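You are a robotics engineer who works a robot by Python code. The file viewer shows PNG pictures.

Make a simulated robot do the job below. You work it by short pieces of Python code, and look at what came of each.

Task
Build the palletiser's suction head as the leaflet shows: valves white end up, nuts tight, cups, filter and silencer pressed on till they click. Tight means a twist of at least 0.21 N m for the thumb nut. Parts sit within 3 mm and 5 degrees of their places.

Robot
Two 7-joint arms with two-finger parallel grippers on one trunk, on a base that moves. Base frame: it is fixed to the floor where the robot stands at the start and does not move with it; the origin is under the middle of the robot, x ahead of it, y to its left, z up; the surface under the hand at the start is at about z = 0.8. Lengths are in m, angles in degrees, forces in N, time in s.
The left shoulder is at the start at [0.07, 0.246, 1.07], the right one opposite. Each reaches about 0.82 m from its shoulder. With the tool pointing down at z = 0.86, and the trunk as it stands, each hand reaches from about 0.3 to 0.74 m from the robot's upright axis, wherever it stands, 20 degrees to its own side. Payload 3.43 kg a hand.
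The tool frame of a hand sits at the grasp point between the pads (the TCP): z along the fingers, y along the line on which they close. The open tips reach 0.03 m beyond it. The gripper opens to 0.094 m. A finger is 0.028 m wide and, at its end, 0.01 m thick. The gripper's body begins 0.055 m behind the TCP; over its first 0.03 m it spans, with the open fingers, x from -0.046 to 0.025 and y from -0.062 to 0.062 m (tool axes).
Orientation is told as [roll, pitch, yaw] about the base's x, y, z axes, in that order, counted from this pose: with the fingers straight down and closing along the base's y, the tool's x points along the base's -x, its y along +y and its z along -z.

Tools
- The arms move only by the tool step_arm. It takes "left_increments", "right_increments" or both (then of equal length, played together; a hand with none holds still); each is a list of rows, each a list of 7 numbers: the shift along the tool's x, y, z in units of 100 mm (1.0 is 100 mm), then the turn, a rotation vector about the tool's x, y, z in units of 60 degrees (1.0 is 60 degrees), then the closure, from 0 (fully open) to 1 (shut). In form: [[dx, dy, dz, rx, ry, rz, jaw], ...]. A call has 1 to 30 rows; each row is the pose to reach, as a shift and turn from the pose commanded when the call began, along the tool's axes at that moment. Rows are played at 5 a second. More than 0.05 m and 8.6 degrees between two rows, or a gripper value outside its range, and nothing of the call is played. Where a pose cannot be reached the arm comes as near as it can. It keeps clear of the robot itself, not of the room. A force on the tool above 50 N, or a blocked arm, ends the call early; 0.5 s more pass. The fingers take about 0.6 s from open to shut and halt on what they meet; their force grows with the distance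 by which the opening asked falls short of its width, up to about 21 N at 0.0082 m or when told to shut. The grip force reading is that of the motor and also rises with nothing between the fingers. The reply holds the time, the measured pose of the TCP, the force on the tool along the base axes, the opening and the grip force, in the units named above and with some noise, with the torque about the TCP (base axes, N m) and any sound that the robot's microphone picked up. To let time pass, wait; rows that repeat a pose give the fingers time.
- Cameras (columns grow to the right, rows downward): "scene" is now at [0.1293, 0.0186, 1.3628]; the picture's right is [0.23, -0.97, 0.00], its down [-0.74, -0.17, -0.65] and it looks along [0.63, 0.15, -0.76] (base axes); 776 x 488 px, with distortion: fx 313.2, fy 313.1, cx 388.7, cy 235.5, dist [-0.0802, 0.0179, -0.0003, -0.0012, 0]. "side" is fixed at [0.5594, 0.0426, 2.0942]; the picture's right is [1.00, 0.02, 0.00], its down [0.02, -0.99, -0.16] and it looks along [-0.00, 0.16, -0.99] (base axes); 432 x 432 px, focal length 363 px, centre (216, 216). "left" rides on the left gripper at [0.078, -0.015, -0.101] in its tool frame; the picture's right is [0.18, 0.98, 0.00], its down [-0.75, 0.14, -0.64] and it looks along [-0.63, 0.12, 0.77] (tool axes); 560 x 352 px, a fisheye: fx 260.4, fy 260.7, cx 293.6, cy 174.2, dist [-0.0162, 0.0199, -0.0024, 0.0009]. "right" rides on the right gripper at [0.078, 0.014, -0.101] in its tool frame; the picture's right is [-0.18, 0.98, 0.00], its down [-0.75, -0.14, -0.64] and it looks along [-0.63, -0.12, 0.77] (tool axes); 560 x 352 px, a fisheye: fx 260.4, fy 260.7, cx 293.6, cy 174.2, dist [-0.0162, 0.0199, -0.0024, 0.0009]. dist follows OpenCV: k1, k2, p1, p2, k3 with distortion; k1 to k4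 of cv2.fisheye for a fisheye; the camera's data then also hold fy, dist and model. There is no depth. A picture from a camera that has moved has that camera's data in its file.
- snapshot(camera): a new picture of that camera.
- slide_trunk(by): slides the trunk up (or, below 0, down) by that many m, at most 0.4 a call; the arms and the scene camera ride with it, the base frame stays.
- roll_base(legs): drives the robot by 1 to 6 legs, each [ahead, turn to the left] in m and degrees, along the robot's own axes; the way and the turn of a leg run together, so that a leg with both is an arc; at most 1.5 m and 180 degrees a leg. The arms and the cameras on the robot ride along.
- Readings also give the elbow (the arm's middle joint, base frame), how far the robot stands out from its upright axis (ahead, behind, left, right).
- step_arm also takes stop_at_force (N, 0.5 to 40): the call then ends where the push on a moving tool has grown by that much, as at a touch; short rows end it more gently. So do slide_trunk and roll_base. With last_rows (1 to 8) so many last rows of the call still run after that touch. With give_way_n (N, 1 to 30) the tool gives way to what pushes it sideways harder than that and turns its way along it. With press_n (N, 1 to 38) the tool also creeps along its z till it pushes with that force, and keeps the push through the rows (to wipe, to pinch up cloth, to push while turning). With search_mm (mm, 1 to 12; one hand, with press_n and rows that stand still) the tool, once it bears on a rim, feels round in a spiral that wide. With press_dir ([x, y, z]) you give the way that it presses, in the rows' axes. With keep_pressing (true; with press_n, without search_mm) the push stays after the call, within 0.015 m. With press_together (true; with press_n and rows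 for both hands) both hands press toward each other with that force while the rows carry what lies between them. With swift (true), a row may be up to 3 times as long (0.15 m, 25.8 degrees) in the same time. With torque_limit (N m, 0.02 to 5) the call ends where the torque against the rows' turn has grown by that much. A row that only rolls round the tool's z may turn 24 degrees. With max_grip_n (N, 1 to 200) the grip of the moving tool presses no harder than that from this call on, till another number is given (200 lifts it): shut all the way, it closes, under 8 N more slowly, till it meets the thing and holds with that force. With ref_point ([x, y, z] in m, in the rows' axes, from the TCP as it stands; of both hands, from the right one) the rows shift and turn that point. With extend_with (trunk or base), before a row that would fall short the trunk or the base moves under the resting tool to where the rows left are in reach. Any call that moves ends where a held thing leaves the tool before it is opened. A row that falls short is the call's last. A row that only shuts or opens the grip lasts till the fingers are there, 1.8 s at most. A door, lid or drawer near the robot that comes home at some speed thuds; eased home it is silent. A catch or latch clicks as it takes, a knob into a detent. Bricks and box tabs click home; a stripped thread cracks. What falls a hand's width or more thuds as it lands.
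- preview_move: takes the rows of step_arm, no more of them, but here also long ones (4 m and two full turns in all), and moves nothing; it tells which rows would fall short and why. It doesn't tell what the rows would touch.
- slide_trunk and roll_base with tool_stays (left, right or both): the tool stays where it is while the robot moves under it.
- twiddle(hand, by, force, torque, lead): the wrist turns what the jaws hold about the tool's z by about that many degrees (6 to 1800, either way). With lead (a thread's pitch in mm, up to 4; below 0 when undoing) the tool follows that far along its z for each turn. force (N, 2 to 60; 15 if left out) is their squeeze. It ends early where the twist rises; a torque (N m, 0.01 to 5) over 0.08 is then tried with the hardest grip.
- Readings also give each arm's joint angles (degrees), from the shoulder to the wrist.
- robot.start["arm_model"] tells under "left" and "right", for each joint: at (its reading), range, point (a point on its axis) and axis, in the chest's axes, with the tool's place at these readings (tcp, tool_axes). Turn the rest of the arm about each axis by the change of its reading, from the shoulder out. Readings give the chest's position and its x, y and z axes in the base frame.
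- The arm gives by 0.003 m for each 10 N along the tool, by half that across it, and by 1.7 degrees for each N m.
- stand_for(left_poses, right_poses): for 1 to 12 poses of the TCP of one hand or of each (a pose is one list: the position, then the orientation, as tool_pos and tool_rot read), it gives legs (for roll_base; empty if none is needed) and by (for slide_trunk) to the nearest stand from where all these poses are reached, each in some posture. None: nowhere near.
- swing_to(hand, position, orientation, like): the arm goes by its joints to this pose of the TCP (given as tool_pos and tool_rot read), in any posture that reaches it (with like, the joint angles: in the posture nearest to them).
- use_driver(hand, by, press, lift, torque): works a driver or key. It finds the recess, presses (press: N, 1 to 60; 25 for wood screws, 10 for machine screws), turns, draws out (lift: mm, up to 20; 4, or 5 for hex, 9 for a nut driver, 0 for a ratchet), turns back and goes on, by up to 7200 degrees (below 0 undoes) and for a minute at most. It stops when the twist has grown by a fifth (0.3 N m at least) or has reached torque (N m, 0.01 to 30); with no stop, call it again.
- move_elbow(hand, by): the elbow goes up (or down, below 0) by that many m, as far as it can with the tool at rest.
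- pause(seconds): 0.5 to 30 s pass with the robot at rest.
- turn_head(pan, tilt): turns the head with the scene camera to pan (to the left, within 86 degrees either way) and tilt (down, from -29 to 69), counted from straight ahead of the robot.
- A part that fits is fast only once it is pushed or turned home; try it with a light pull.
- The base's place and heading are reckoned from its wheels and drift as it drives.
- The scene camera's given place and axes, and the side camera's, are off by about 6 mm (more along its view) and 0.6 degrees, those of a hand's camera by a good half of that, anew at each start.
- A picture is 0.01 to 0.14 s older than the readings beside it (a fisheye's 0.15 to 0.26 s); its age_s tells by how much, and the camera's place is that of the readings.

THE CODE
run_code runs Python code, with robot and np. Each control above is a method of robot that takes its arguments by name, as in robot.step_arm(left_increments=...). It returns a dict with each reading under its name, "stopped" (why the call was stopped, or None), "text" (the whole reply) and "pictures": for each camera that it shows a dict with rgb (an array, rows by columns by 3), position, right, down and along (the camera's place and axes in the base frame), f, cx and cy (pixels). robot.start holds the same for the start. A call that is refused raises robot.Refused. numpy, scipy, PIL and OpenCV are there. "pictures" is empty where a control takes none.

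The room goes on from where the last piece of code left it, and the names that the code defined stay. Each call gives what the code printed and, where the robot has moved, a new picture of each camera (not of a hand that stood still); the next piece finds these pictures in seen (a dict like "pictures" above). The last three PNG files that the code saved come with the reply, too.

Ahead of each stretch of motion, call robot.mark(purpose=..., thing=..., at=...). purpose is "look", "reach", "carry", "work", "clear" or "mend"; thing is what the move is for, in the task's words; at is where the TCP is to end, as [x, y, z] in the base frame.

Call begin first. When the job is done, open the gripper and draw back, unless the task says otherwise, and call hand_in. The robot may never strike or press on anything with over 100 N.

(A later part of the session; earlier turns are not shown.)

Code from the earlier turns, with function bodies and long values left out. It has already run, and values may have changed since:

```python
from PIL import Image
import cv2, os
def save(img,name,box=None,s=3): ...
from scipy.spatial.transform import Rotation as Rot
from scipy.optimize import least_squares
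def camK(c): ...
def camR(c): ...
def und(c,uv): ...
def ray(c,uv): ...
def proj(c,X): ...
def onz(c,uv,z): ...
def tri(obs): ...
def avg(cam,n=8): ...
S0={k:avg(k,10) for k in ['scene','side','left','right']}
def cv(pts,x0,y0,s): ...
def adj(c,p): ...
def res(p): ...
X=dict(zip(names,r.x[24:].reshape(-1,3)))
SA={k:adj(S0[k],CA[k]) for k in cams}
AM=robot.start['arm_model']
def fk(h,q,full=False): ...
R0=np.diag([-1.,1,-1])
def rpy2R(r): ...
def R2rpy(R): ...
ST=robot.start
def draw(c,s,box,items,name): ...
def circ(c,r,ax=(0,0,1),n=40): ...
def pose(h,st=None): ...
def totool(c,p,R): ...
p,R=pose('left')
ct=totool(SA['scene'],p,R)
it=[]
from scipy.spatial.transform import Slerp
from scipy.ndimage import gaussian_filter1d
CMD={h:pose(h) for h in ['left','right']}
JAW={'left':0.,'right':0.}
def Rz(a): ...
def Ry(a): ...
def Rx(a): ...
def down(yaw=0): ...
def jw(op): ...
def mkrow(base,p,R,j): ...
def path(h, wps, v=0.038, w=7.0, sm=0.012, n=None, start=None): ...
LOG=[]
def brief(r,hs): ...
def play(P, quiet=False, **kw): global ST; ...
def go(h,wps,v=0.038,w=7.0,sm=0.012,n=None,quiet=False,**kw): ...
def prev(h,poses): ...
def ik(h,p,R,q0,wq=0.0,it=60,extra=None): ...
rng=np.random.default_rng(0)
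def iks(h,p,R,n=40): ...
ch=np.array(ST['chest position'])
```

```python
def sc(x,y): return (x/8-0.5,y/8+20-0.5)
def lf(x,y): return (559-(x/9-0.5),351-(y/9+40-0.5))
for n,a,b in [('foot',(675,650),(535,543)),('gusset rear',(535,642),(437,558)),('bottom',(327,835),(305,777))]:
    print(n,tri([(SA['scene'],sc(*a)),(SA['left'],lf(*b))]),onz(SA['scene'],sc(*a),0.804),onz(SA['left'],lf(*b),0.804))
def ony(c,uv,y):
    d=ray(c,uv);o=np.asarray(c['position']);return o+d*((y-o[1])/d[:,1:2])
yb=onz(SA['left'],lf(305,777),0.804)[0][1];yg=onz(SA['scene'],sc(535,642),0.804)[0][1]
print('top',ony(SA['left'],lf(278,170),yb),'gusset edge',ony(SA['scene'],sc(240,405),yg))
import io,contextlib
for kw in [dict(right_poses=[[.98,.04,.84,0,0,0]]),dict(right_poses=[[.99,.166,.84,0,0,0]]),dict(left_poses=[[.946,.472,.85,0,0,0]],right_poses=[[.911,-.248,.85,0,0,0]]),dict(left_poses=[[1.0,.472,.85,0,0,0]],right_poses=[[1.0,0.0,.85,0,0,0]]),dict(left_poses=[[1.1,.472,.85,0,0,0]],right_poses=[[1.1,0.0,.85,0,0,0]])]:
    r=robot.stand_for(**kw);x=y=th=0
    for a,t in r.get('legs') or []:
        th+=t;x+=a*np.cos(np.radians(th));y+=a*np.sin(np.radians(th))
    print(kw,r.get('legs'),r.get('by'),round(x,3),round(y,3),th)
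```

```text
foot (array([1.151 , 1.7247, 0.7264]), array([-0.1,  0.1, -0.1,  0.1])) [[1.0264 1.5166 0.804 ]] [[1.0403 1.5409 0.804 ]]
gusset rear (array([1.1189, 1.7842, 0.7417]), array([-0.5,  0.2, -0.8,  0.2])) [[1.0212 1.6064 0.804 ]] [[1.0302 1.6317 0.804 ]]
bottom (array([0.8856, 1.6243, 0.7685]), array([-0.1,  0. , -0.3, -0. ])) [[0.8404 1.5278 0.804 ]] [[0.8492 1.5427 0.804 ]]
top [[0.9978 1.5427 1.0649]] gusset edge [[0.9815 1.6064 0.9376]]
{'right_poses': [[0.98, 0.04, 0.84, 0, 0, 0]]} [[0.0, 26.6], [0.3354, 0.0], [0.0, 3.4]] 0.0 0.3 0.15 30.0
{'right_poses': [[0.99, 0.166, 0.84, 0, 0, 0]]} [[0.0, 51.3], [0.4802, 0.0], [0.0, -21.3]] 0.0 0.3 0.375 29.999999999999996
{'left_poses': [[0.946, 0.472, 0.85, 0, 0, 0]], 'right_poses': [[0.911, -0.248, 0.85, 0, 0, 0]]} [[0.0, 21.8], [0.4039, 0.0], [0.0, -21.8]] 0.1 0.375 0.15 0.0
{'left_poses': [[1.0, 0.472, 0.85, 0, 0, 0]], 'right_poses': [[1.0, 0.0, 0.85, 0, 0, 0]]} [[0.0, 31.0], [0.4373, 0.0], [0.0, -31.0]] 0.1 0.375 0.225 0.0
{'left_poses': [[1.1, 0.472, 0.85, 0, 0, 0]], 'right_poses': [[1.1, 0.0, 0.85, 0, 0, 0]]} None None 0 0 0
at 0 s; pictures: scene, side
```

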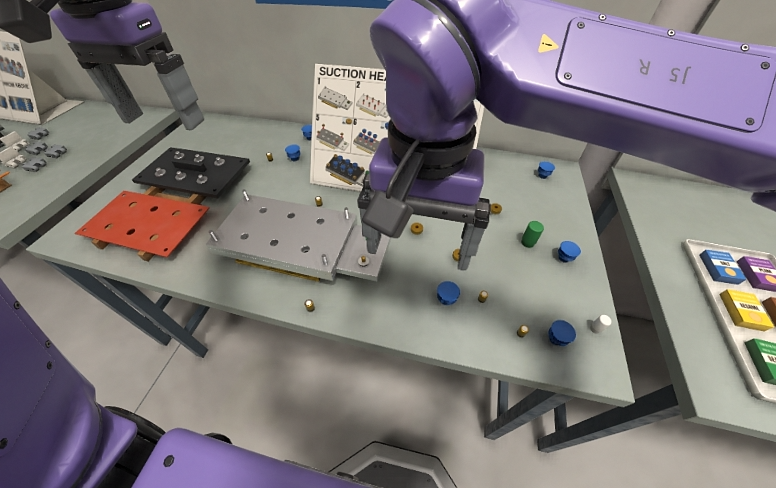

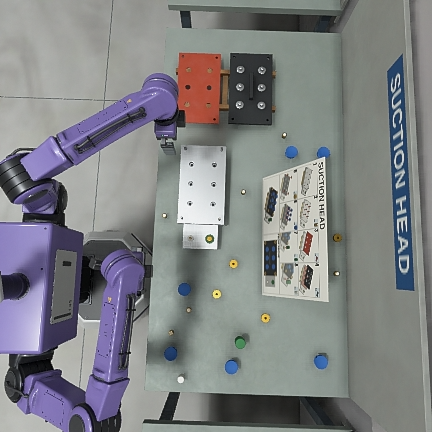

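```python
print('leg feet',onz(SA['scene'],[(487,437),(540,450),(205,355),(165,343)],0.0))
# environment: wall plane, table, leaflet panel, foot, gussets (sampled)
ZT=0.802
def wallx(y): return 1.0128+0.0215*(y+0.368)
def leaf_pts(L1=X['L1'],L2=X['L2'],L3=X['L3'],L4=X['L4'],gy=(0.2,0.8),rear=0.19):
    pts=[]
    for a in np.linspace(0,1,43):
        b=L2+(L1-L2)*a;t=L4+(L3-L4)*a;pts.append(np.linspace(b,t,31))
        pts.append(np.linspace(b*[1,1,0]+[0,0,ZT+0.004],b*[1,1,0]+[rear,0,ZT+0.004],12))
    for a in gy:
        b=L2+(L1-L2)*a;t=L4+(L3-L4)*a;top=b+(t-b)*0.8;r=b*[1,1,0]+[rear-0.005,0,ZT]
        for k in np.linspace(0,0.6,5): pts.append(np.linspace(top+(b-top)*k,r+(b-r)*k,22))
    return np.vstack(pts)
LP=leaf_pts()
def boxd(P,lo,hi):
    d=np.maximum(np.maximum(lo-P,P-hi),0);ins=np.minimum(np.max(np.maximum(lo-P,P-hi),axis=1),0)
    return np.linalg.norm(d,axis=1)+ins
def segd(P,a,b):
    t=np.clip((P-a)@(b-a)/((b-a)@(b-a)),0,1);return np.linalg.norm(P-a-np.outer(t,b-a),axis=1)
def hboxes(h,op):
    sy=0.0145 if h=='right' else -0.0145;o=op/2
    return {'tip':([-.014,-o-.010,0],[.014,o+.010,.03]),'fing':([-.015,-o-.016,-.06],[.015,o+.016,0]),
     'rail':([-.025,-.047,-.075],[.025,.047,-.055]),'body':([-.046,-.047,-.115],[.027,.047,-.075]),
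     'cam':([.06,sy-.02,-.13],[.104,sy+.02,-.09]),'brk':([.03,sy-.018,-.135],[.07,sy+.018,-.105])}
def clear(h,p,R,E,Sh,op,LPts=None,detail=False):
    LPts=LP if LPts is None else LPts
    Pt=(LPts-p)@R;out={}
    for n,(lo,hi) in hboxes(h,op).items():
        lo=np.array(lo);hi=np.array(hi);out[n+'_leaf']=boxd(Pt,lo,hi).min()
        C=np.array([[x,y,z] for x in (lo[0],hi[0]) for y in (lo[1],hi[1]) for z in (lo[2],hi[2])])@R.T+p
        out[n+'_wall']=(wallx(C[:,1])-C[:,0]).min()
        if n not in('tip',): out[n+'_tab']=(C[:,2]-ZT).min()
    W=p-0.19*R[:,2];Fl=p-0.15*R[:,2]
    out['wr_leaf']=min(np.linalg.norm(LPts-W,axis=1).min()-0.055,np.linalg.norm(LPts-Fl,axis=1).min()-0.045)
    out['wr_wall']=min(wallx(W[1])-W[0]-0.055,wallx(Fl[1])-Fl[0]-0.045);out['wr_tab']=W[2]-ZT-0.055
    if E is not None:
        out['fa_leaf']=segd(LPts,W,E).min()-0.043;out['el_tab']=E[2]-ZT-0.06-0.07;out['ua_leaf']=segd(LPts,Sh,E).min()-0.065
    return out
def toolR(az,el,roll=0,flip=False):
    # az: heading of the fingers from +x, el: 90 = straight down; camera side (tool x) up/back unless flip
    z=np.array([np.cos(np.radians(az))*np.cos(np.radians(el)),np.sin(np.radians(az))*np.cos(np.radians(el)),-np.sin(np.radians(el))])
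    y=np.array([-np.sin(np.radians(az)),np.cos(np.radians(az)),0.])
    if not flip: y=-y
    x=np.cross(y,z);return np.stack([x,y,z],1)@Rz(roll)
def tcp_for(obj,R,zlow):
    # lowest pad corner on the object's axis at height zlow
    s=-np.sign(R[2,0]) if abs(R[2,0])>0.05 else 0
    return np.array([obj[0],obj[1],zlow])-R@np.array([s*0.012,0,0.03])
def elbows(Sh,W,n=48):
    d=np.linalg.norm(W-Sh);l1,l2=0.291,0.336
    if d>0.615 or d<0.2: return []
    a=(d*d+l1*l1-l2*l2)/(2*d);hh=np.sqrt(l1*l1-a*a);u=(W-Sh)/d
    v=np.array([0,0,1.])-u*u[2];v/=np.linalg.norm(v);w=np.cross(u,v)
    return [(t,Sh+a*u+hh*(np.cos(np.radians(t))*v+np.sin(np.radians(t))*w)) for t in np.linspace(-180,180,n,endpoint=False)]
print(toolR(0,45)[:,0],toolR(0,45,flip=True)[:,0])
for obj,op,zl in [('N4',0.04,ZT+0.003),('V4',0.03,ZT+0.01)]:
  for flip in [False,True]:
    res=[]
    for az in range(0,181,10):
        for el in range(20,90,5):
            R=toolR(az,el,0,flip);p=tcp_for(X[obj],R,zl);c=clear('right',p,R,None,None,op)
            c.pop('tip_wall');k=min(c,key=c.get);res.append((round(c[k],4),az,el,k,np.round(p-0.19*R[:,2],3)))
    res.sort(key=lambda a:-a[0]);print(obj,flip)
    for a in res[:12]: print('  ',a)
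```

```text
leg feet [[ 0.3633 -0.3025  0.    ]
 [ 0.3575 -0.501   0.    ]
 [ 0.4021  0.9194  0.    ]
 [ 0.4035  1.1345  0.    ]]
[0.7071 0.     0.7071] [-0.7071  0.     -0.7071]
N4 False
   (np.float64(0.0042), 70, 30, 'body_leaf', array([ 0.927, -0.008,  0.925]))
   (np.float64(0.0032), 70, 35, 'fing_wall', array([0.931, 0.003, 0.941]))
   (np.float64(0.0021), 70, 40, 'fing_wall', array([0.935, 0.015, 0.956]))
   (np.float64(0.0008), 70, 45, 'rail_wall', array([0.94 , 0.027, 0.969]))
   (np.float64(0.0005), 60, 45, 'wr_leaf', array([0.916, 0.038, 0.969]))
   (np.float64(0.0004), 70, 25, 'body_leaf', array([ 0.923, -0.017,  0.909]))
   (np.float64(-0.0015), 60, 50, 'cam_wall', array([0.924, 0.051, 0.981]))
   (np.float64(-0.0018), 80, 20, 'rail_wall', array([ 0.955, -0.034,  0.892]))
   (np.float64(-0.002), 70, 50, 'cam_wall', array([0.945, 0.041, 0.981]))
   (np.float64(-0.0025), 70, 20, 'body_leaf', array([ 0.921, -0.025,  0.892]))
   (np.float64(-0.0027), 80, 25, 'rail_wall', array([ 0.956, -0.026,  0.909]))
   (np.float64(-0.0037), 80, 30, 'rail_wall', array([ 0.958, -0.016,  0.925]))
N4 True
   (np.float64(0.0114), 0, 70, 'wr_leaf', array([0.926, 0.166, 1.016]))
   (np.float64(0.007), 10, 70, 'body_wall', array([0.927, 0.155, 1.016]))
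   (np.float64(0.0045), 0, 75, 'body_wall', array([0.945, 0.166, 1.021]))
   (np.float64(0.0044), 40, 60, 'fing_wall', array([0.914, 0.102, 1.002]))
   (np.float64(0.0038), 20, 65, 'wr_leaf', array([0.913, 0.138, 1.009]))
   (np.float64(0.0033), 40, 55, 'wr_leaf', array([0.901, 0.091, 0.992]))
   (np.float64(0.003), 30, 65, 'body_wall', array([0.919, 0.125, 1.009]))
   (np.float64(0.0021), 70, 40, 'fing_wall', array([0.935, 0.015, 0.956]))
   (np.float64(0.0006), 30, 60, 'wr_leaf', array([0.904, 0.116, 1.002]))
   (np.float64(0.0006), 70, 45, 'body_wall', array([0.94 , 0.027, 0.969]))
   (np.float64(0.0003), 10, 65, 'wr_leaf', array([0.909, 0.151, 1.009]))
   (np.float64(0.0), 20, 70, 'body_wall', array([0.93 , 0.144, 1.016]))
V4 False
   (np.float64(0.0227), 50, 35, 'fing_wall', array([ 0.869, -0.091,  0.948]))
   (np.float64(0.0224), 50, 30, 'fing_tab', array([ 0.862, -0.1  ,  0.932]))
   (np.float64(0.02), 60, 30, 'fing_wall', array([ 0.888, -0.118,  0.932]))
   (np.float64(0.0196), 50, 25, 'body_leaf', array([ 0.856, -0.107,  0.916]))
   (np.float64(0.0196), 60, 25, 'body_leaf', array([ 0.883, -0.127,  0.916]))
   (np.float64(0.0184), 60, 35, 'fing_wall', array([ 0.894, -0.109,  0.948]))
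   (np.float64(0.0169), 50, 40, 'wr_leaf', array([ 0.877, -0.082,  0.963]))
   (np.float64(0.0167), 60, 40, 'fing_wall', array([ 0.9  , -0.098,  0.963]))
   (np.float64(0.0164), 70, 25, 'rail_wall', array([ 0.914, -0.141,  0.916]))
   (np.float64(0.0144), 70, 30, 'rail_wall', array([ 0.917, -0.132,  0.932]))
   (np.float64(0.014), 70, 20, 'body_tab', array([ 0.911, -0.149,  0.899]))
   (np.float64(0.0123), 60, 45, 'cam_wall', array([ 0.907, -0.086,  0.976]))
V4 True
   (np.float64(0.0167), 50, 40, 'cam_tab', array([ 0.877, -0.082,  0.963]))
   (np.float64(0.0167), 60, 40, 'cam_tab', array([ 0.9  , -0.098,  0.963]))
   (np.float64(0.015), 60, 45, 'fing_wall', array([ 0.907, -0.086,  0.976]))
   (np.float64(0.0114), 50, 45, 'wr_leaf', array([ 0.886, -0.071,  0.976]))
   (np.float64(0.0111), 60, 50, 'body_wall', array([ 0.914, -0.073,  0.988]))
   (np.float64(0.01), 70, 40, 'rail_wall', array([ 0.925, -0.11 ,  0.963]))
   (np.float64(0.0079), 50, 50, 'wr_leaf', array([ 0.895, -0.06 ,  0.988]))
   (np.float64(0.0077), 50, 55, 'wr_leaf', array([ 0.906, -0.048,  0.999]))
   (np.float64(0.0074), 70, 45, 'body_wall', array([ 0.93 , -0.097,  0.976]))
   (np.float64(0.0062), 20, 70, 'wr_leaf', array([0.92 , 0.02 , 1.023]))
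   (np.float64(0.0061), 60, 55, 'body_wall', array([ 0.922, -0.059,  0.999]))
   (np.float64(0.006), 50, 60, 'body_wall', array([ 0.916, -0.035,  1.009]))
at 0 s; pictures: none, as the robot has not moved
```

```python
def shoulder(h,x,y,th,z): return np.array([x,y,z])+Rz(th)@np.array([0.07,0.246 if h=='left' else -0.246,0])
def best_elbow(h,p,R,Sh):
    W=p-0.19*R[:,2];best=(-1,None,None)
    for t,E in elbows(Sh,W,36):
        if h=='right' and not (-5<=t<=150): continue
        c=min(segd(LP,W,E).min()-0.043,E[2]-ZT-0.15)
        if c>best[0]: best=(round(c,3),t,np.round(E,3))
    return best
for obj,az,el,fl,zl in [('N4',70,35,False,ZT+.003),('N4',0,70,True,ZT+.003),('V4',55,35,False,ZT+.01)]:
    R=toolR(az,el,0,fl);p=tcp_for(X[obj],R,zl);print(obj,az,el,p)
    for st in [(.33,.25,0),(.33,.15,0),(.33,.05,0),(.3,.15,30),(.3,.05,15),(.3,.05,30),(.3,.15,45),(.25,.05,30),(.25,.1,45),(.3,.3,45)]:
        print('  ',st,[ (z,round(np.linalg.norm(shoulder('right',*st,z)-(p-0.19*R[:,2])),2),best_elbow('right',p,R,shoulder('right',*st,z))[:2]) for z in (1.1,1.26)])
```

```text
N4 70 35 [0.9838 0.149  0.832 ]
   (0.33, 0.25, 0) [(1.1, np.float64(0.55), (np.float64(-0.027), np.float64(90.0))), (1.26, np.float64(0.62), (-1, None))]
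   (0.33, 0.15, 0) [(1.1, np.float64(0.56), (np.float64(-0.009), np.float64(100.0))), (1.26, np.float64(0.63), (-1, None))]
   (0.33, 0.05, 0) [(1.1, np.float64(0.59), (np.float64(-0.001), np.float64(100.0))), (1.26, np.float64(0.65), (-1, None))]
   (0.3, 0.15, 30) [(1.1, np.float64(0.48), (np.float64(0.003), np.float64(100.0))), (1.26, np.float64(0.55), (np.float64(-0.021), np.float64(90.0)))]
   (0.3, 0.05, 15) [(1.1, np.float64(0.55), (np.float64(0.01), np.float64(110.0))), (1.26, np.float64(0.62), (-1, None))]
   (0.3, 0.05, 30) [(1.1, np.float64(0.49), (np.float64(0.021), np.float64(100.0))), (1.26, np.float64(0.56), (np.float64(-0.006), np.float64(100.0)))]
   (0.3, 0.15, 45) [(1.1, np.float64(0.44), (np.float64(-0.002), np.float64(100.0))), (1.26, np.float64(0.52), (np.float64(-0.022), np.float64(80.0)))]
   (0.25, 0.05, 30) [(1.1, np.float64(0.54), (np.float64(0.007), np.float64(100.0))), (1.26, np.float64(0.6), (np.float64(-0.027), np.float64(90.0)))]
   (0.25, 0.1, 45) [(1.1, np.float64(0.48), (np.float64(0.0), np.float64(100.0))), (1.26, np.float64(0.56), (np.float64(-0.025), np.float64(90.0)))]
   (0.3, 0.3, 45) [(1.1, np.float64(0.47), (np.float64(-0.038), np.float64(80.0))), (1.26, np.float64(0.55), (np.float64(-0.037), np.float64(0.0)))]
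N4 0 70 [0.9909 0.1656 0.8373]
   (0.33, 0.25, 0) [(1.1, np.float64(0.56), (np.float64(-0.038), np.float64(20.0))), (1.26, np.float64(0.6), (np.float64(-0.037), np.float64(10.0)))]
   (0.33, 0.15, 0) [(1.1, np.float64(0.59), (np.float64(-0.038), np.float64(40.0))), (1.26, np.float64(0.64), (-1, None))]
   (0.33, 0.05, 0) [(1.1, np.float64(0.64), (-1, None)), (1.26, np.float64(0.68), (-1, None))]
   (0.3, 0.15, 30) [(1.1, np.float64(0.49), (np.float64(-0.037), np.float64(10.0))), (1.26, np.float64(0.54), (np.float64(-0.026), np.float64(20.0)))]
   (0.3, 0.05, 15) [(1.1, np.float64(0.6), (np.float64(-0.038), np.float64(40.0))), (1.26, np.float64(0.65), (-1, None))]
   (0.3, 0.05, 30) [(1.1, np.float64(0.54), (np.float64(-0.038), np.float64(70.0))), (1.26, np.float64(0.58), (np.float64(-0.035), np.float64(20.0)))]
   (0.3, 0.15, 45) [(1.1, np.float64(0.43), (np.float64(-0.029), np.float64(20.0))), (1.26, np.float64(0.49), (np.float64(-0.016), np.float64(20.0)))]
   (0.25, 0.05, 30) [(1.1, np.float64(0.58), (np.float64(-0.038), np.float64(40.0))), (1.26, np.float64(0.62), (-1, None))]
   (0.25, 0.1, 45) [(1.1, np.float64(0.5), (np.float64(-0.038), np.float64(70.0))), (1.26, np.float64(0.55), (np.float64(-0.029), np.float64(20.0)))]
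   (0.3, 0.3, 45) [(1.1, np.float64(0.41), (np.float64(-0.03), np.float64(0.0))), (1.26, np.float64(0.47), (np.float64(-0.015), np.float64(0.0)))]
V4 55 35 [0.9703 0.027  0.839 ]
   (0.33, 0.25, 0) [(1.1, np.float64(0.52), (np.float64(0.041), np.float64(80.0))), (1.26, np.float64(0.58), (np.float64(0.032), np.float64(80.0)))]
   (0.33, 0.15, 0) [(1.1, np.float64(0.5), (np.float64(0.048), np.float64(90.0))), (1.26, np.float64(0.57), (np.float64(0.041), np.float64(100.0)))]
   (0.33, 0.05, 0) [(1.1, np.float64(0.51), (np.float64(0.049), np.float64(100.0))), (1.26, np.float64(0.58), (np.float64(0.046), np.float64(80.0)))]
   (0.3, 0.15, 30) [(1.1, np.float64(0.43), (np.float64(0.047), np.float64(90.0))), (1.26, np.float64(0.51), (np.float64(0.043), np.float64(90.0)))]
   (0.3, 0.05, 15) [(1.1, np.float64(0.48), (np.float64(0.05), np.float64(90.0))), (1.26, np.float64(0.55), (np.float64(0.047), np.float64(100.0)))]
   (0.3, 0.05, 30) [(1.1, np.float64(0.43), (np.float64(0.05), np.float64(80.0))), (1.26, np.float64(0.51), (np.float64(0.048), np.float64(100.0)))]
   (0.3, 0.15, 45) [(1.1, np.float64(0.41), (np.float64(0.045), np.float64(90.0))), (1.26, np.float64(0.49), (np.float64(0.041), np.float64(70.0)))]
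   (0.25, 0.05, 30) [(1.1, np.float64(0.47), (np.float64(0.049), np.float64(90.0))), (1.26, np.float64(0.55), (np.float64(0.046), np.float64(90.0)))]
   (0.25, 0.1, 45) [(1.1, np.float64(0.44), (np.float64(0.047), np.float64(90.0))), (1.26, np.float64(0.52), (np.float64(0.042), np.float64(90.0)))]
   (0.3, 0.3, 45) [(1.1, np.float64(0.48), (np.float64(0.023), np.float64(80.0))), (1.26, np.float64(0.55), (np.float64(0.017), np.float64(60.0)))]
at 0 s; pictures: none, as the robot has not moved
```

```python
def tochest(p,R,st):
    x,y,th,z=st;Q=Rz(th).T;return Q@(np.array(p)-[x,y,z]),Q@R
F=(.32,.04,30,1.07)
for obj,az,el,fl,zl in [('N4',70,35,False,ZT+.003),('V4',55,35,False,ZT+.01)]:
    R=toolR(az,el,0,fl);p=tcp_for(X[obj],R,zl);pc,Rc=tochest(p,R,F);print(obj,pc,R2rpy(Rc))
    for q in sorted(iks('right',pc,Rc,40),key=lambda q:(q[5]>0,q[0])):
        E=Rz(30)@fk('right',q,True)[2][3]+[.32,.04,1.07]
        c=segd(LP,p-.19*R[:,2],E).min()-.043
        if c>0.01: print(np.round(q),np.round(E,3),round(c,3))
def simpath(h,q,poses,st):
    out=[]
    for p,R,_ in poses:
        q,e=ik(h,*tochest(p,R,st),q);out.append((q,e))
    return out
for yaw in [-60,-120]:
    pp=path('right',[([.45,-.25,1.03],down(yaw))])
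    o=simpath('right',ST['right_joint angles'],pp,(0,0,0,1.07));print(yaw,np.round(o[-1][0]),o[-1][1])
pp=path('right',[([.45,-.25,1.03],toolR(25,60))])
for q,e in simpath('right',ST['right_joint angles'],pp,(0,0,0,1.07))[::3]: print(np.round(q),round(e,4))
```

```text
N4 [ 0.6294 -0.2375 -0.238 ] [   0.   55. -140.]
[ 48.  59. 123.  95. -86. -39. 172.] [ 0.741 -0.273  0.968] 0.031
[ 96.  60.  62.  95. -62. -15. 157.] [ 0.768 -0.26   1.073] 0.021
[103.  57.  52.  95. -48. -11. 145.] [ 0.771 -0.251  1.092] 0.018
[106.  56.  47.  95. -36.  -9. 134.] [ 0.772 -0.246  1.102] 0.016
[ 36.  53. 140.  95.  65.  48. -33.] [ 0.726 -0.263  0.93 ] 0.031
[ 37.  54. 139.  95.  66.  47. -32.] [ 0.727 -0.265  0.933] 0.031
[ 45.  58. 127.  95.  72.  41. -29.] [ 0.738 -0.272  0.959] 0.031
[ 56.  61. 113.  95.  79.  34. -26.] [ 0.747 -0.275  0.987] 0.03
[102.  58.  54.  95. 123.  12. -38.] [ 0.771 -0.253  1.088] 0.019
[104.  57.  50.  95. 130.  10. -43.] [ 0.771 -0.25   1.095] 0.018
[106.  56.  48.  95. 138.   9. -49.] [ 0.772 -0.247  1.101] 0.016
[110.  53.  41.  95. 163.   8. -70.] [ 0.774 -0.238  1.115] 0.013
[110.  53.  41.  95. 164.   8. -70.] [ 0.774 -0.238  1.115] 0.013
[111.  53.  41.  95. 164.   8. -71.] [ 0.774 -0.238  1.115] 0.013
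V4 [ 0.5566 -0.3364 -0.231 ] [   0.   55. -155.]
[ -57.   99. -146.  112. -111.  -14. -154.] [ 0.703 -0.35   1.084] 0.05
[ -56.   99. -147.  112. -111.  -14. -154.] [ 0.703 -0.35   1.085] 0.05
[  17.   81.  147.  112. -103.  -28. -166.] [ 0.682 -0.362  1.017] 0.05
[  20.   81.  144.  112. -103.  -28. -166.] [ 0.683 -0.362  1.02 ] 0.05
[  70.   85.   90.  112. -105.  -21. -162.] [ 0.693 -0.359  1.051] 0.05
[142.  66.   7. 112. 163.  -5. -61.] [ 0.719 -0.318  1.146] 0.049
[143.  62.   4. 112. 132.  -8. -25.] [ 0.724 -0.305  1.163] 0.049
[ 17.  81. 147. 112.  63.  28.  -1.] [ 0.682 -0.362  1.017] 0.05
[ 17.  81. 147. 112.  63.  28.  -1.] [ 0.682 -0.362  1.017] 0.05
[ 18.  81. 147. 112.  63.  28.  -1.] [ 0.682 -0.362  1.017] 0.05
[ 18.  81. 146. 112.  63.  28.  -0.] [ 0.682 -0.362  1.018] 0.05
[ 56.  84. 105. 112.  64.  22.   6.] [ 0.691 -0.36   1.045] 0.05
[113.  83.  45. 112.  63.  16.  15.] [ 0.7   -0.354  1.074] 0.05
[136.  75.  18. 112.  52.   9.  36.] [ 0.71  -0.34   1.111] 0.05
[138.  74.  15. 112.  46.   7.  44.] [ 0.712 -0.336  1.117] 0.05
[ 139.   25.  -14.  112.  -78.   43. -172.] [ 0.735 -0.151  1.246] 0.032
[143.  62.   4. 112. -51.   7. 150.] [ 0.723 -0.306  1.161] 0.049
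[143.  54.  -1. 112. -70.  15. 172.] [ 0.73  -0.278  1.19 ] 0.048
[143.  54.  -1. 112. -70.  15. 172.] [ 0.73  -0.278  1.19 ] 0.048
[143.  54.  -1. 112. -70.  14. 171.] [ 0.729 -0.279  1.188] 0.048
-60 [ 127.   59.   72.  110.   71.  120. -112.] 7.5222984478009e-08
-120 [125.  60.  74. 110.  69. 122. -52.] 1.5440322439386448e-08
[ 126.   15.   91.   98.   88.  116. -132.] 0.0
[ 122.   25.   92.  105.   87.  111. -112.] 0.0
[119.  36.  93. 112.  86. 107. -93.] 0.0
[117.  46.  94. 118.  85. 103. -75.] 0.0
[115.  56.  94. 122.  82.  99. -58.] 0.0
[113.  65.  94. 126.  78.  96. -41.] 0.0
[112.  72.  94. 128.  74.  94. -25.] 0.0
[111.  78.  93. 130.  69.  93.  -8.] 0.0
at 0 s; pictures: none, as the robot has not moved
```

```python
pl=path('left',[([.60,.345,.97],down(),jw(.05)),([X['V2'][0],X['V2'][1],.90],down(),jw(.04)),([X['V2'][0],X['V2'][1],.885],down(),jw(.04))],n=23)
pr=path('right',[([.40,-.22,1.06],toolR(60,72)),([.36,-.42,1.02],toolR(25,50),jw(.035))],w=8,sm=.04)
print(len(pl),len(pr))
n=max(len(pl),len(pr))
pl=path('left',[([.60,.345,.97],down(),jw(.05)),([X['V2'][0],X['V2'][1],.90],down(),jw(.04)),([X['V2'][0],X['V2'][1],.885],down(),jw(.04))],n=n)
def prevP(P):
    r=robot.preview_move(**{h+'_increments':[mkrow(CMD[h],*q) for q in x] for h,x in P.items()});print(r['text']);return r
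r=prevP({'left':pl,'right':pr})
for q,e in simpath('right',ST['right_joint angles'],pr,(0,0,0,1.07))[::3]: print(np.round(q),round(e,4))
```

```text
23 23
every row is in reach
[ 126.   15.   91.   98.   88.  116. -131.] 0.0
[ 123.   26.   91.  106.   88.  114. -111.] 0.0
[121.  38.  92. 112.  88. 112. -92.] 0.0
[120.  50.  92. 118.  86. 110. -74.] 0.0
[120.  61.  91. 122.  84. 109. -58.] 0.0
[120.  72.  90. 124.  81. 110. -43.] 0.0
[119.  97.  90. 133.  77. 104. -38.] 0.0
[120. 120.  89. 134.  75.  96. -40.] 0.0
at 0 s; pictures: scene, side
```

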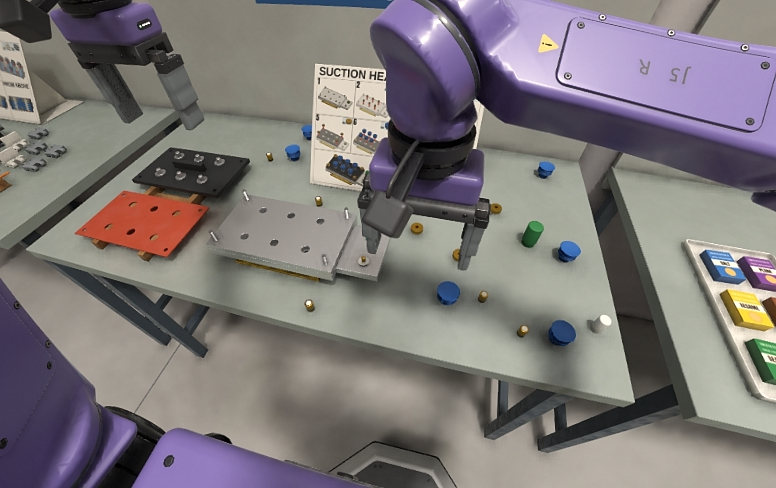

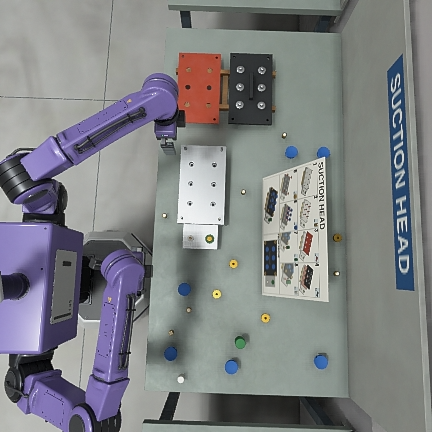

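```python
robot.mark(purpose='reach',thing='valve',at=[float(X['V2'][0]),float(X['V2'][1]),0.84])
r=play({'left':pl,'right':pr})
print(r['pictures'].keys())
NOM={'left':(np.array([.078,-.0145,-.101]),None),'right':(np.array([.078,.0145,-.101]),None)}
def campose(h,c):
    # TCP pose implied by the camera's given place
    Rn=np.stack([[.1829,.9831,0],[-.7532,.1401,-.6428],[-.6319,.1176,.766]],1) if h=='left' else np.stack([[-.1829,.9831,0],[-.7532,-.1401,-.6428],[-.6319,-.1176,.766]],1)
    U,_,Vt=np.linalg.svd(Rn);Rn=U@Vt
    R=camR(c)@Rn.T;return np.asarray(c['position'])-R@NOM[h][0],R
VIEW=[]
def look(h,n=6,tag=''):
    c=avg(h,n);p,R=campose(h,c);c['tcp']=p;c['R']=R;c['cmd']=CMD[h];c['meas']=pose(h);c['h']=h;c['tag']=tag;c['open']=ST[h+'_opening'];VIEW.append(c)
    print('view',len(VIEW)-1,h,'cam-tcp',p,np.round(R2rpy(R),2),'cmd',CMD[h][0],'meas',pose(h)[0]);return c
c=look('left');save(c['rgb'],'a.png',None,3)
c2=look('right')
sc1=avg('scene');save(sc1['rgb'],'b.png',(300,55,500,205),7)
```

```text
left pos [0.656  0.3288 0.8848] rot [-0.1, 0.1, 0.0] F [-0.3, 0.2, 0.4] T [-0.01, 0.01, -0.03] open 0.0403 0.0 q [115.5, -1.6, -21.6, 49.4, 45.2, -82.1, 7.2]
right pos [ 0.3614 -0.4197  1.0193] rot [-0.1, 40.1, -155.2] F [-0.1, -0.2, 0.3] T [-0.03, -0.05, 0.02] open 0.0351 0.1 q [120.0, 122.5, 88.7, 133.5, 74.9, 94.9, -39.6]
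  t 5.2 chest [-0.0007, 0.001, 1.0685] stopped: None | left joints allow a turn about the tool's z of: [200.0, -170.0] / right joints allow a turn about the tool's z of: [230.0, -130.0]
dict_keys([])
view 0 left cam-tcp [0.6573 0.3291 0.8854] [-0.19 -0.01  0.02] cmd [0.6574 0.3279 0.885 ] meas [0.656  0.3288 0.8848]
view 1 right cam-tcp [ 0.3598 -0.4199  1.019 ] [  -0.1    40.06 -155.19] cmd [ 0.36 -0.42  1.02] meas [ 0.3614 -0.4197  1.0193]
at 5 s; pictures: scene, right, left, side, a.png, b.png
```

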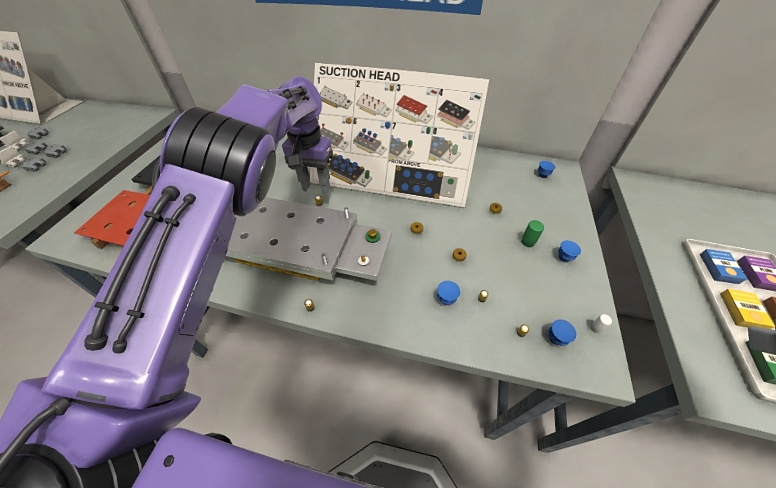

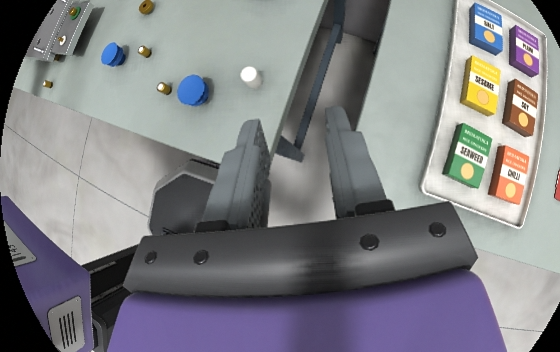

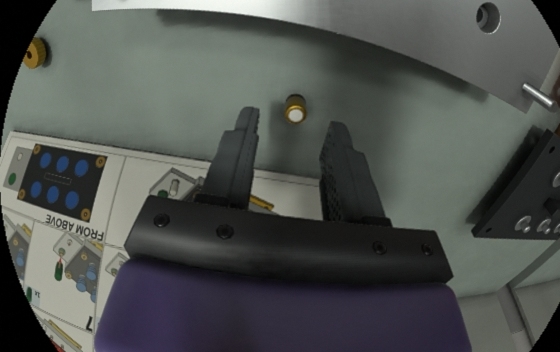

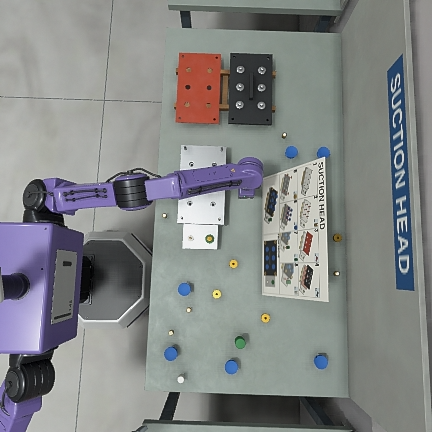

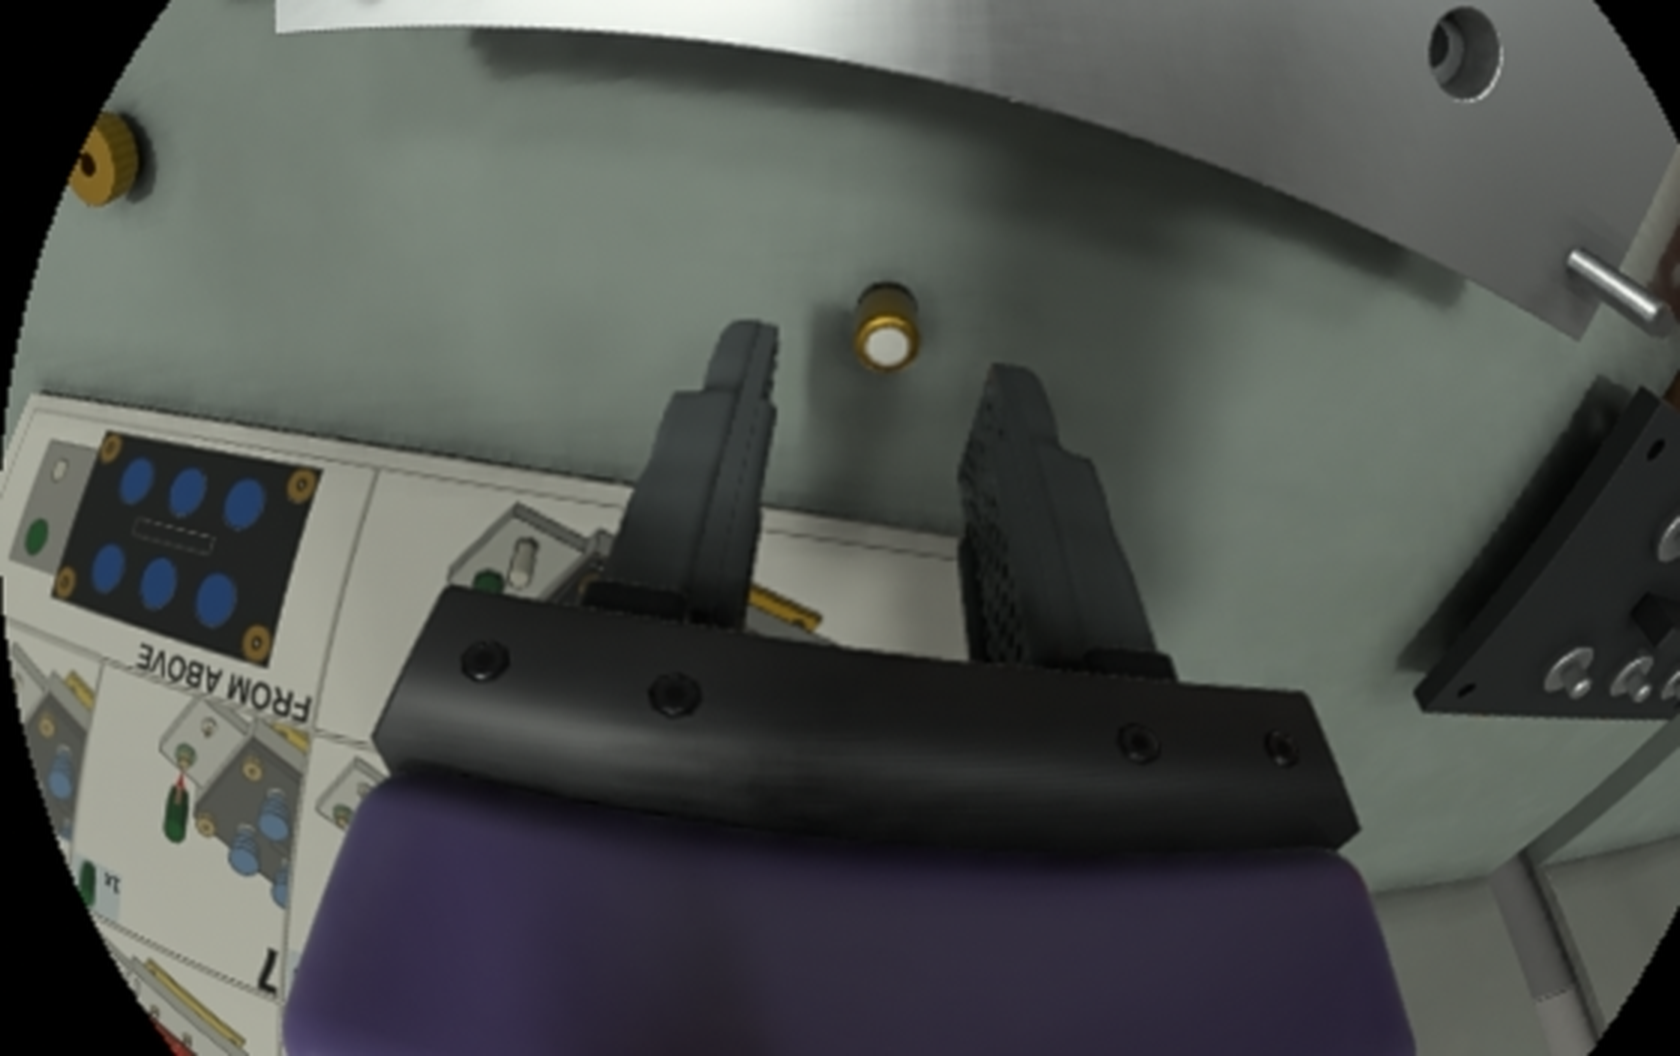

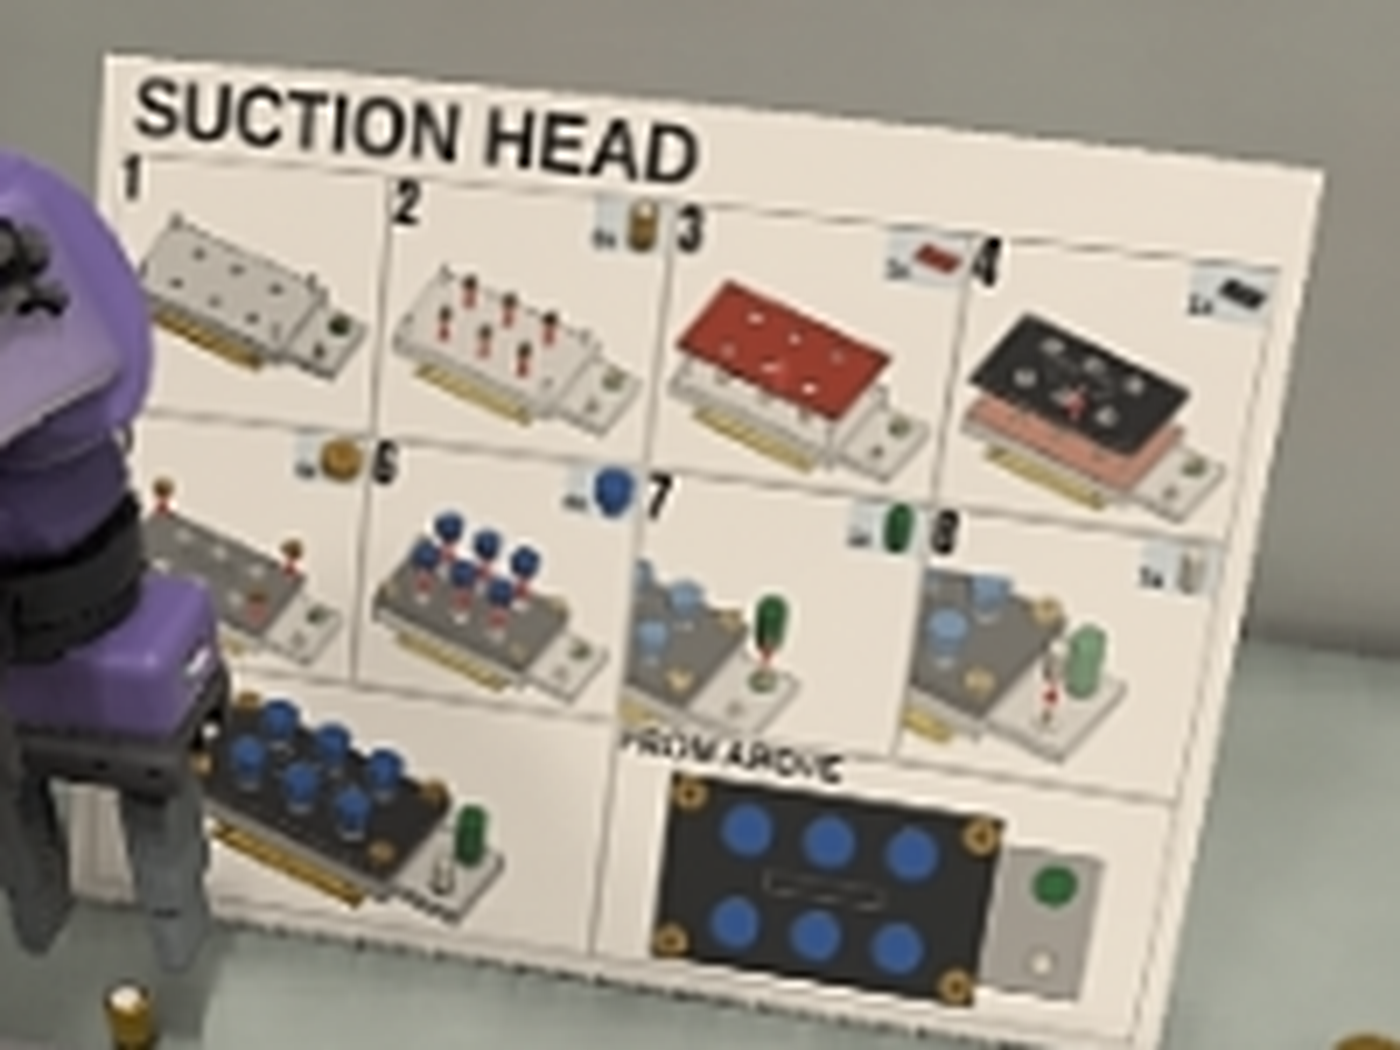

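```python
from scipy.ndimage import map_coordinates
def samp(c,P,ch=None):
    uv=proj(c,P.reshape(-1,3));img=c['rgb'].astype(np.float32)
    out=np.stack([map_coordinates(img[...,k],[uv[:,1],uv[:,0]],order=3,mode='nearest') for k in range(3)],-1)
    return out.reshape(P.shape[:-1]+(3,))
def rect(c,cen,half=0.02,N=400,e1=(0,-1,0),e2=(-1,0,0)):
    t=(np.arange(N)-(N-1)/2)*2*half/N
    P=np.array(cen)+t[None,:,None]*np.array(e1)+t[:,None,None]*np.array(e2)
    return np.clip(samp(c,P),0,255)
def fitcirc(c,cen,r,win=0.002,feat=None,sign=0,ang=(0,360),fixr=False,it=3,na=72):
    # circle in the plane z=cen[2]; sign +1: feature larger inside
    cen=np.array(cen,float);a=np.radians(np.linspace(ang[0],ang[1],na,endpoint=False));d=np.c_[np.cos(a),np.sin(a),0*a]
    for k in range(it):
        s=np.linspace(-win,win,41);S=samp(c,cen+d[:,None,:]*(r+s)[None,:,None])
        if feat is None: g=np.linalg.norm(np.gradient(S,axis=1),axis=2)
        else:
            g=-np.gradient(S@np.array(feat,float),axis=1);g=g*sign if sign else np.abs(g)
        g=gaussian_filter1d(g,1.5,axis=1);j=g.argmax(1);ok=(j>0)&(j<40);w=g[np.arange(na),j]
        pts=cen[:2]+d[:,:2]*(r+s[j])[:,None];w=np.sqrt(np.clip(w/np.percentile(w,70),0,1))*ok
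        f=lambda x:w*(np.linalg.norm(pts-x[:2],axis=1)-(r if fixr else x[2]))
        o=least_squares(f,np.r_[cen[:2],r],loss='soft_l1',f_scale=0.0002);cen[:2]=o.x[:2];r=r if fixr else o.x[2];win=max(win*0.7,0.0008)
    return cen,r,float(np.median(np.abs(o.fun)))
def zoom(c,P,half=30,s=12,items=(),name=None):
    u=proj(c,P)[0];box=(int(u[0]-half),int(u[1]-half),int(u[0]-half)+2*half,int(u[1]-half)+2*half)
    draw(c,s,box,list(items),name or '_t.png')
    im=np.array(Image.open(name or '_t.png'))
    if name is None: os.remove('_t.png')
    return im,box
def montage(ims,name,cols=None):
    cols=cols or len(ims);H=max(i.shape[0] for i in ims);W=max(i.shape[1] for i in ims);rows=int(np.ceil(len(ims)/cols))
    M=np.zeros((H*rows,W*cols,3),np.uint8)
    for k,i in enumerate(ims): M[k//cols*H:k//cols*H+i.shape[0],k%cols*W:k%cols*W+i.shape[1]]=i
    Image.fromarray(M).save(name)
c=VIEW[0]
g=onz(c,(886/3-.5,346/3-.5),0.824)[0]
ce,rr,e=fitcirc(c,g,0.005,feat=(0,0,1),sign=1);print(ce,rr,e)
g=onz(c,(1464/3-.5,54/3-.5),0.8665)[0]
h4,r4,e=fitcirc(c,g,0.009);print(h4,r4,e)
a,_=zoom(c,ce,24,14,[(circ(ce,rr),(255,0,0),'l'),(circ(ce-[0,0,.002],.007),(0,255,0),'l'),(circ(ce-[0,0,.022],.007),(0,255,0),'l')])
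b,_=zoom(c,h4,24,14,[(circ(h4,r4),(255,0,0),'l')])
montage([a,b],'a.png')
```

```text
[0.6605 0.3307 0.824 ] 0.0048867504752333115 5.189163880946982e-05
[0.5576 0.411  0.8665] 0.008284017661503686 7.556268867688221e-05
at 5 s; pictures: a.png
```

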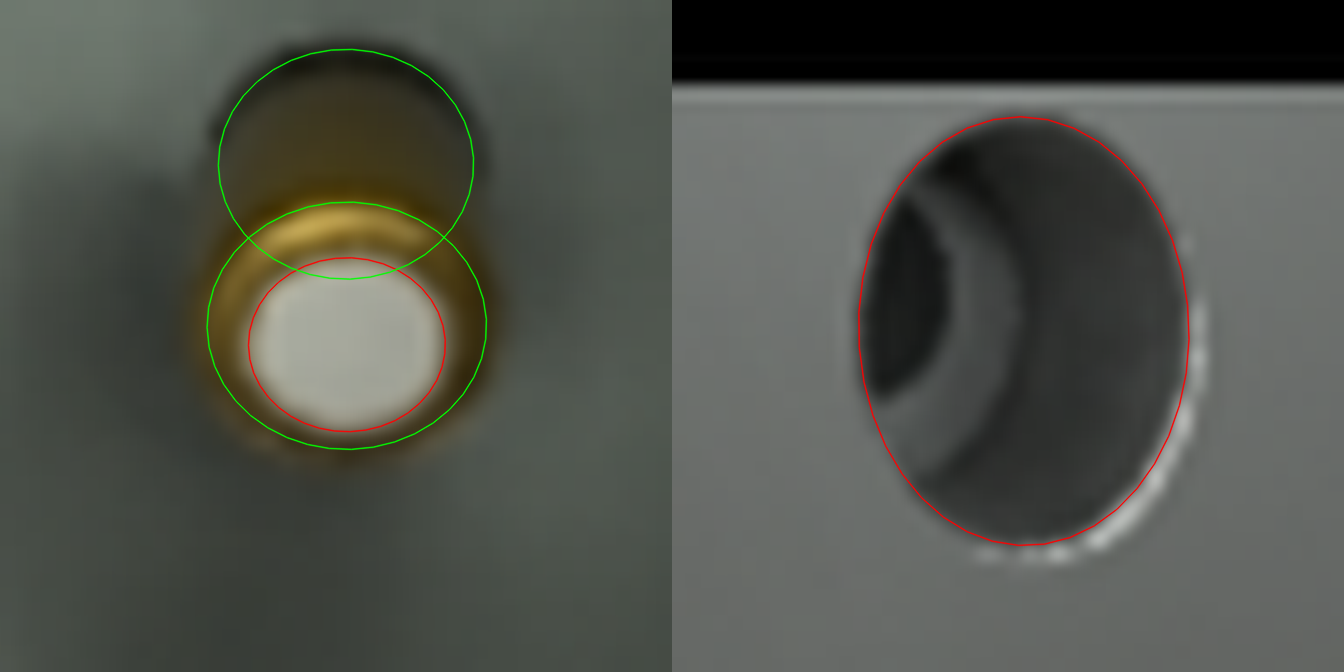

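```python
def grasp(h,p,R=None,op=None,via=None,n=None,v=0.025,**kw):
    pp=path(h,(via or [])+[(p,R,None if op is None else jw(op))],v=v,n=n)
    q=pp[-1];pp+=[(q[0],q[1],(q[2]+1)/2),(q[0],q[1],1.0),(q[0],q[1],1.0)]
    return play({h:pp},**kw)
r=grasp('left',[.659,.3298,.8425],op=.032)
c=look('left')
a,_=zoom(c,[.659,.3298,.82],50,12);montage([a],'a.png')
```

```text
left pos [0.6596 0.33   0.8418] rot [-0.1, 0.1, 0.0] F [0.9, 0.4, 0.1] T [0.01, 0.01, 0.02] open 0.0001 15.5 q [110.1, -0.8, -21.2, 47.0, 44.3, -78.2, 6.0]
  t 7.3 chest [-0.0006, 0.0009, 1.0685] stopped: None | left joints allow a turn about the tool's z of: [190.0, -170.0]
view 2 left cam-tcp [0.6594 0.3301 0.8419] [-0.09  0.14  0.07] cmd [0.659  0.3298 0.8425] meas [0.6596 0.33   0.8418]
at 7 s; pictures: scene, left, side, a.png
```

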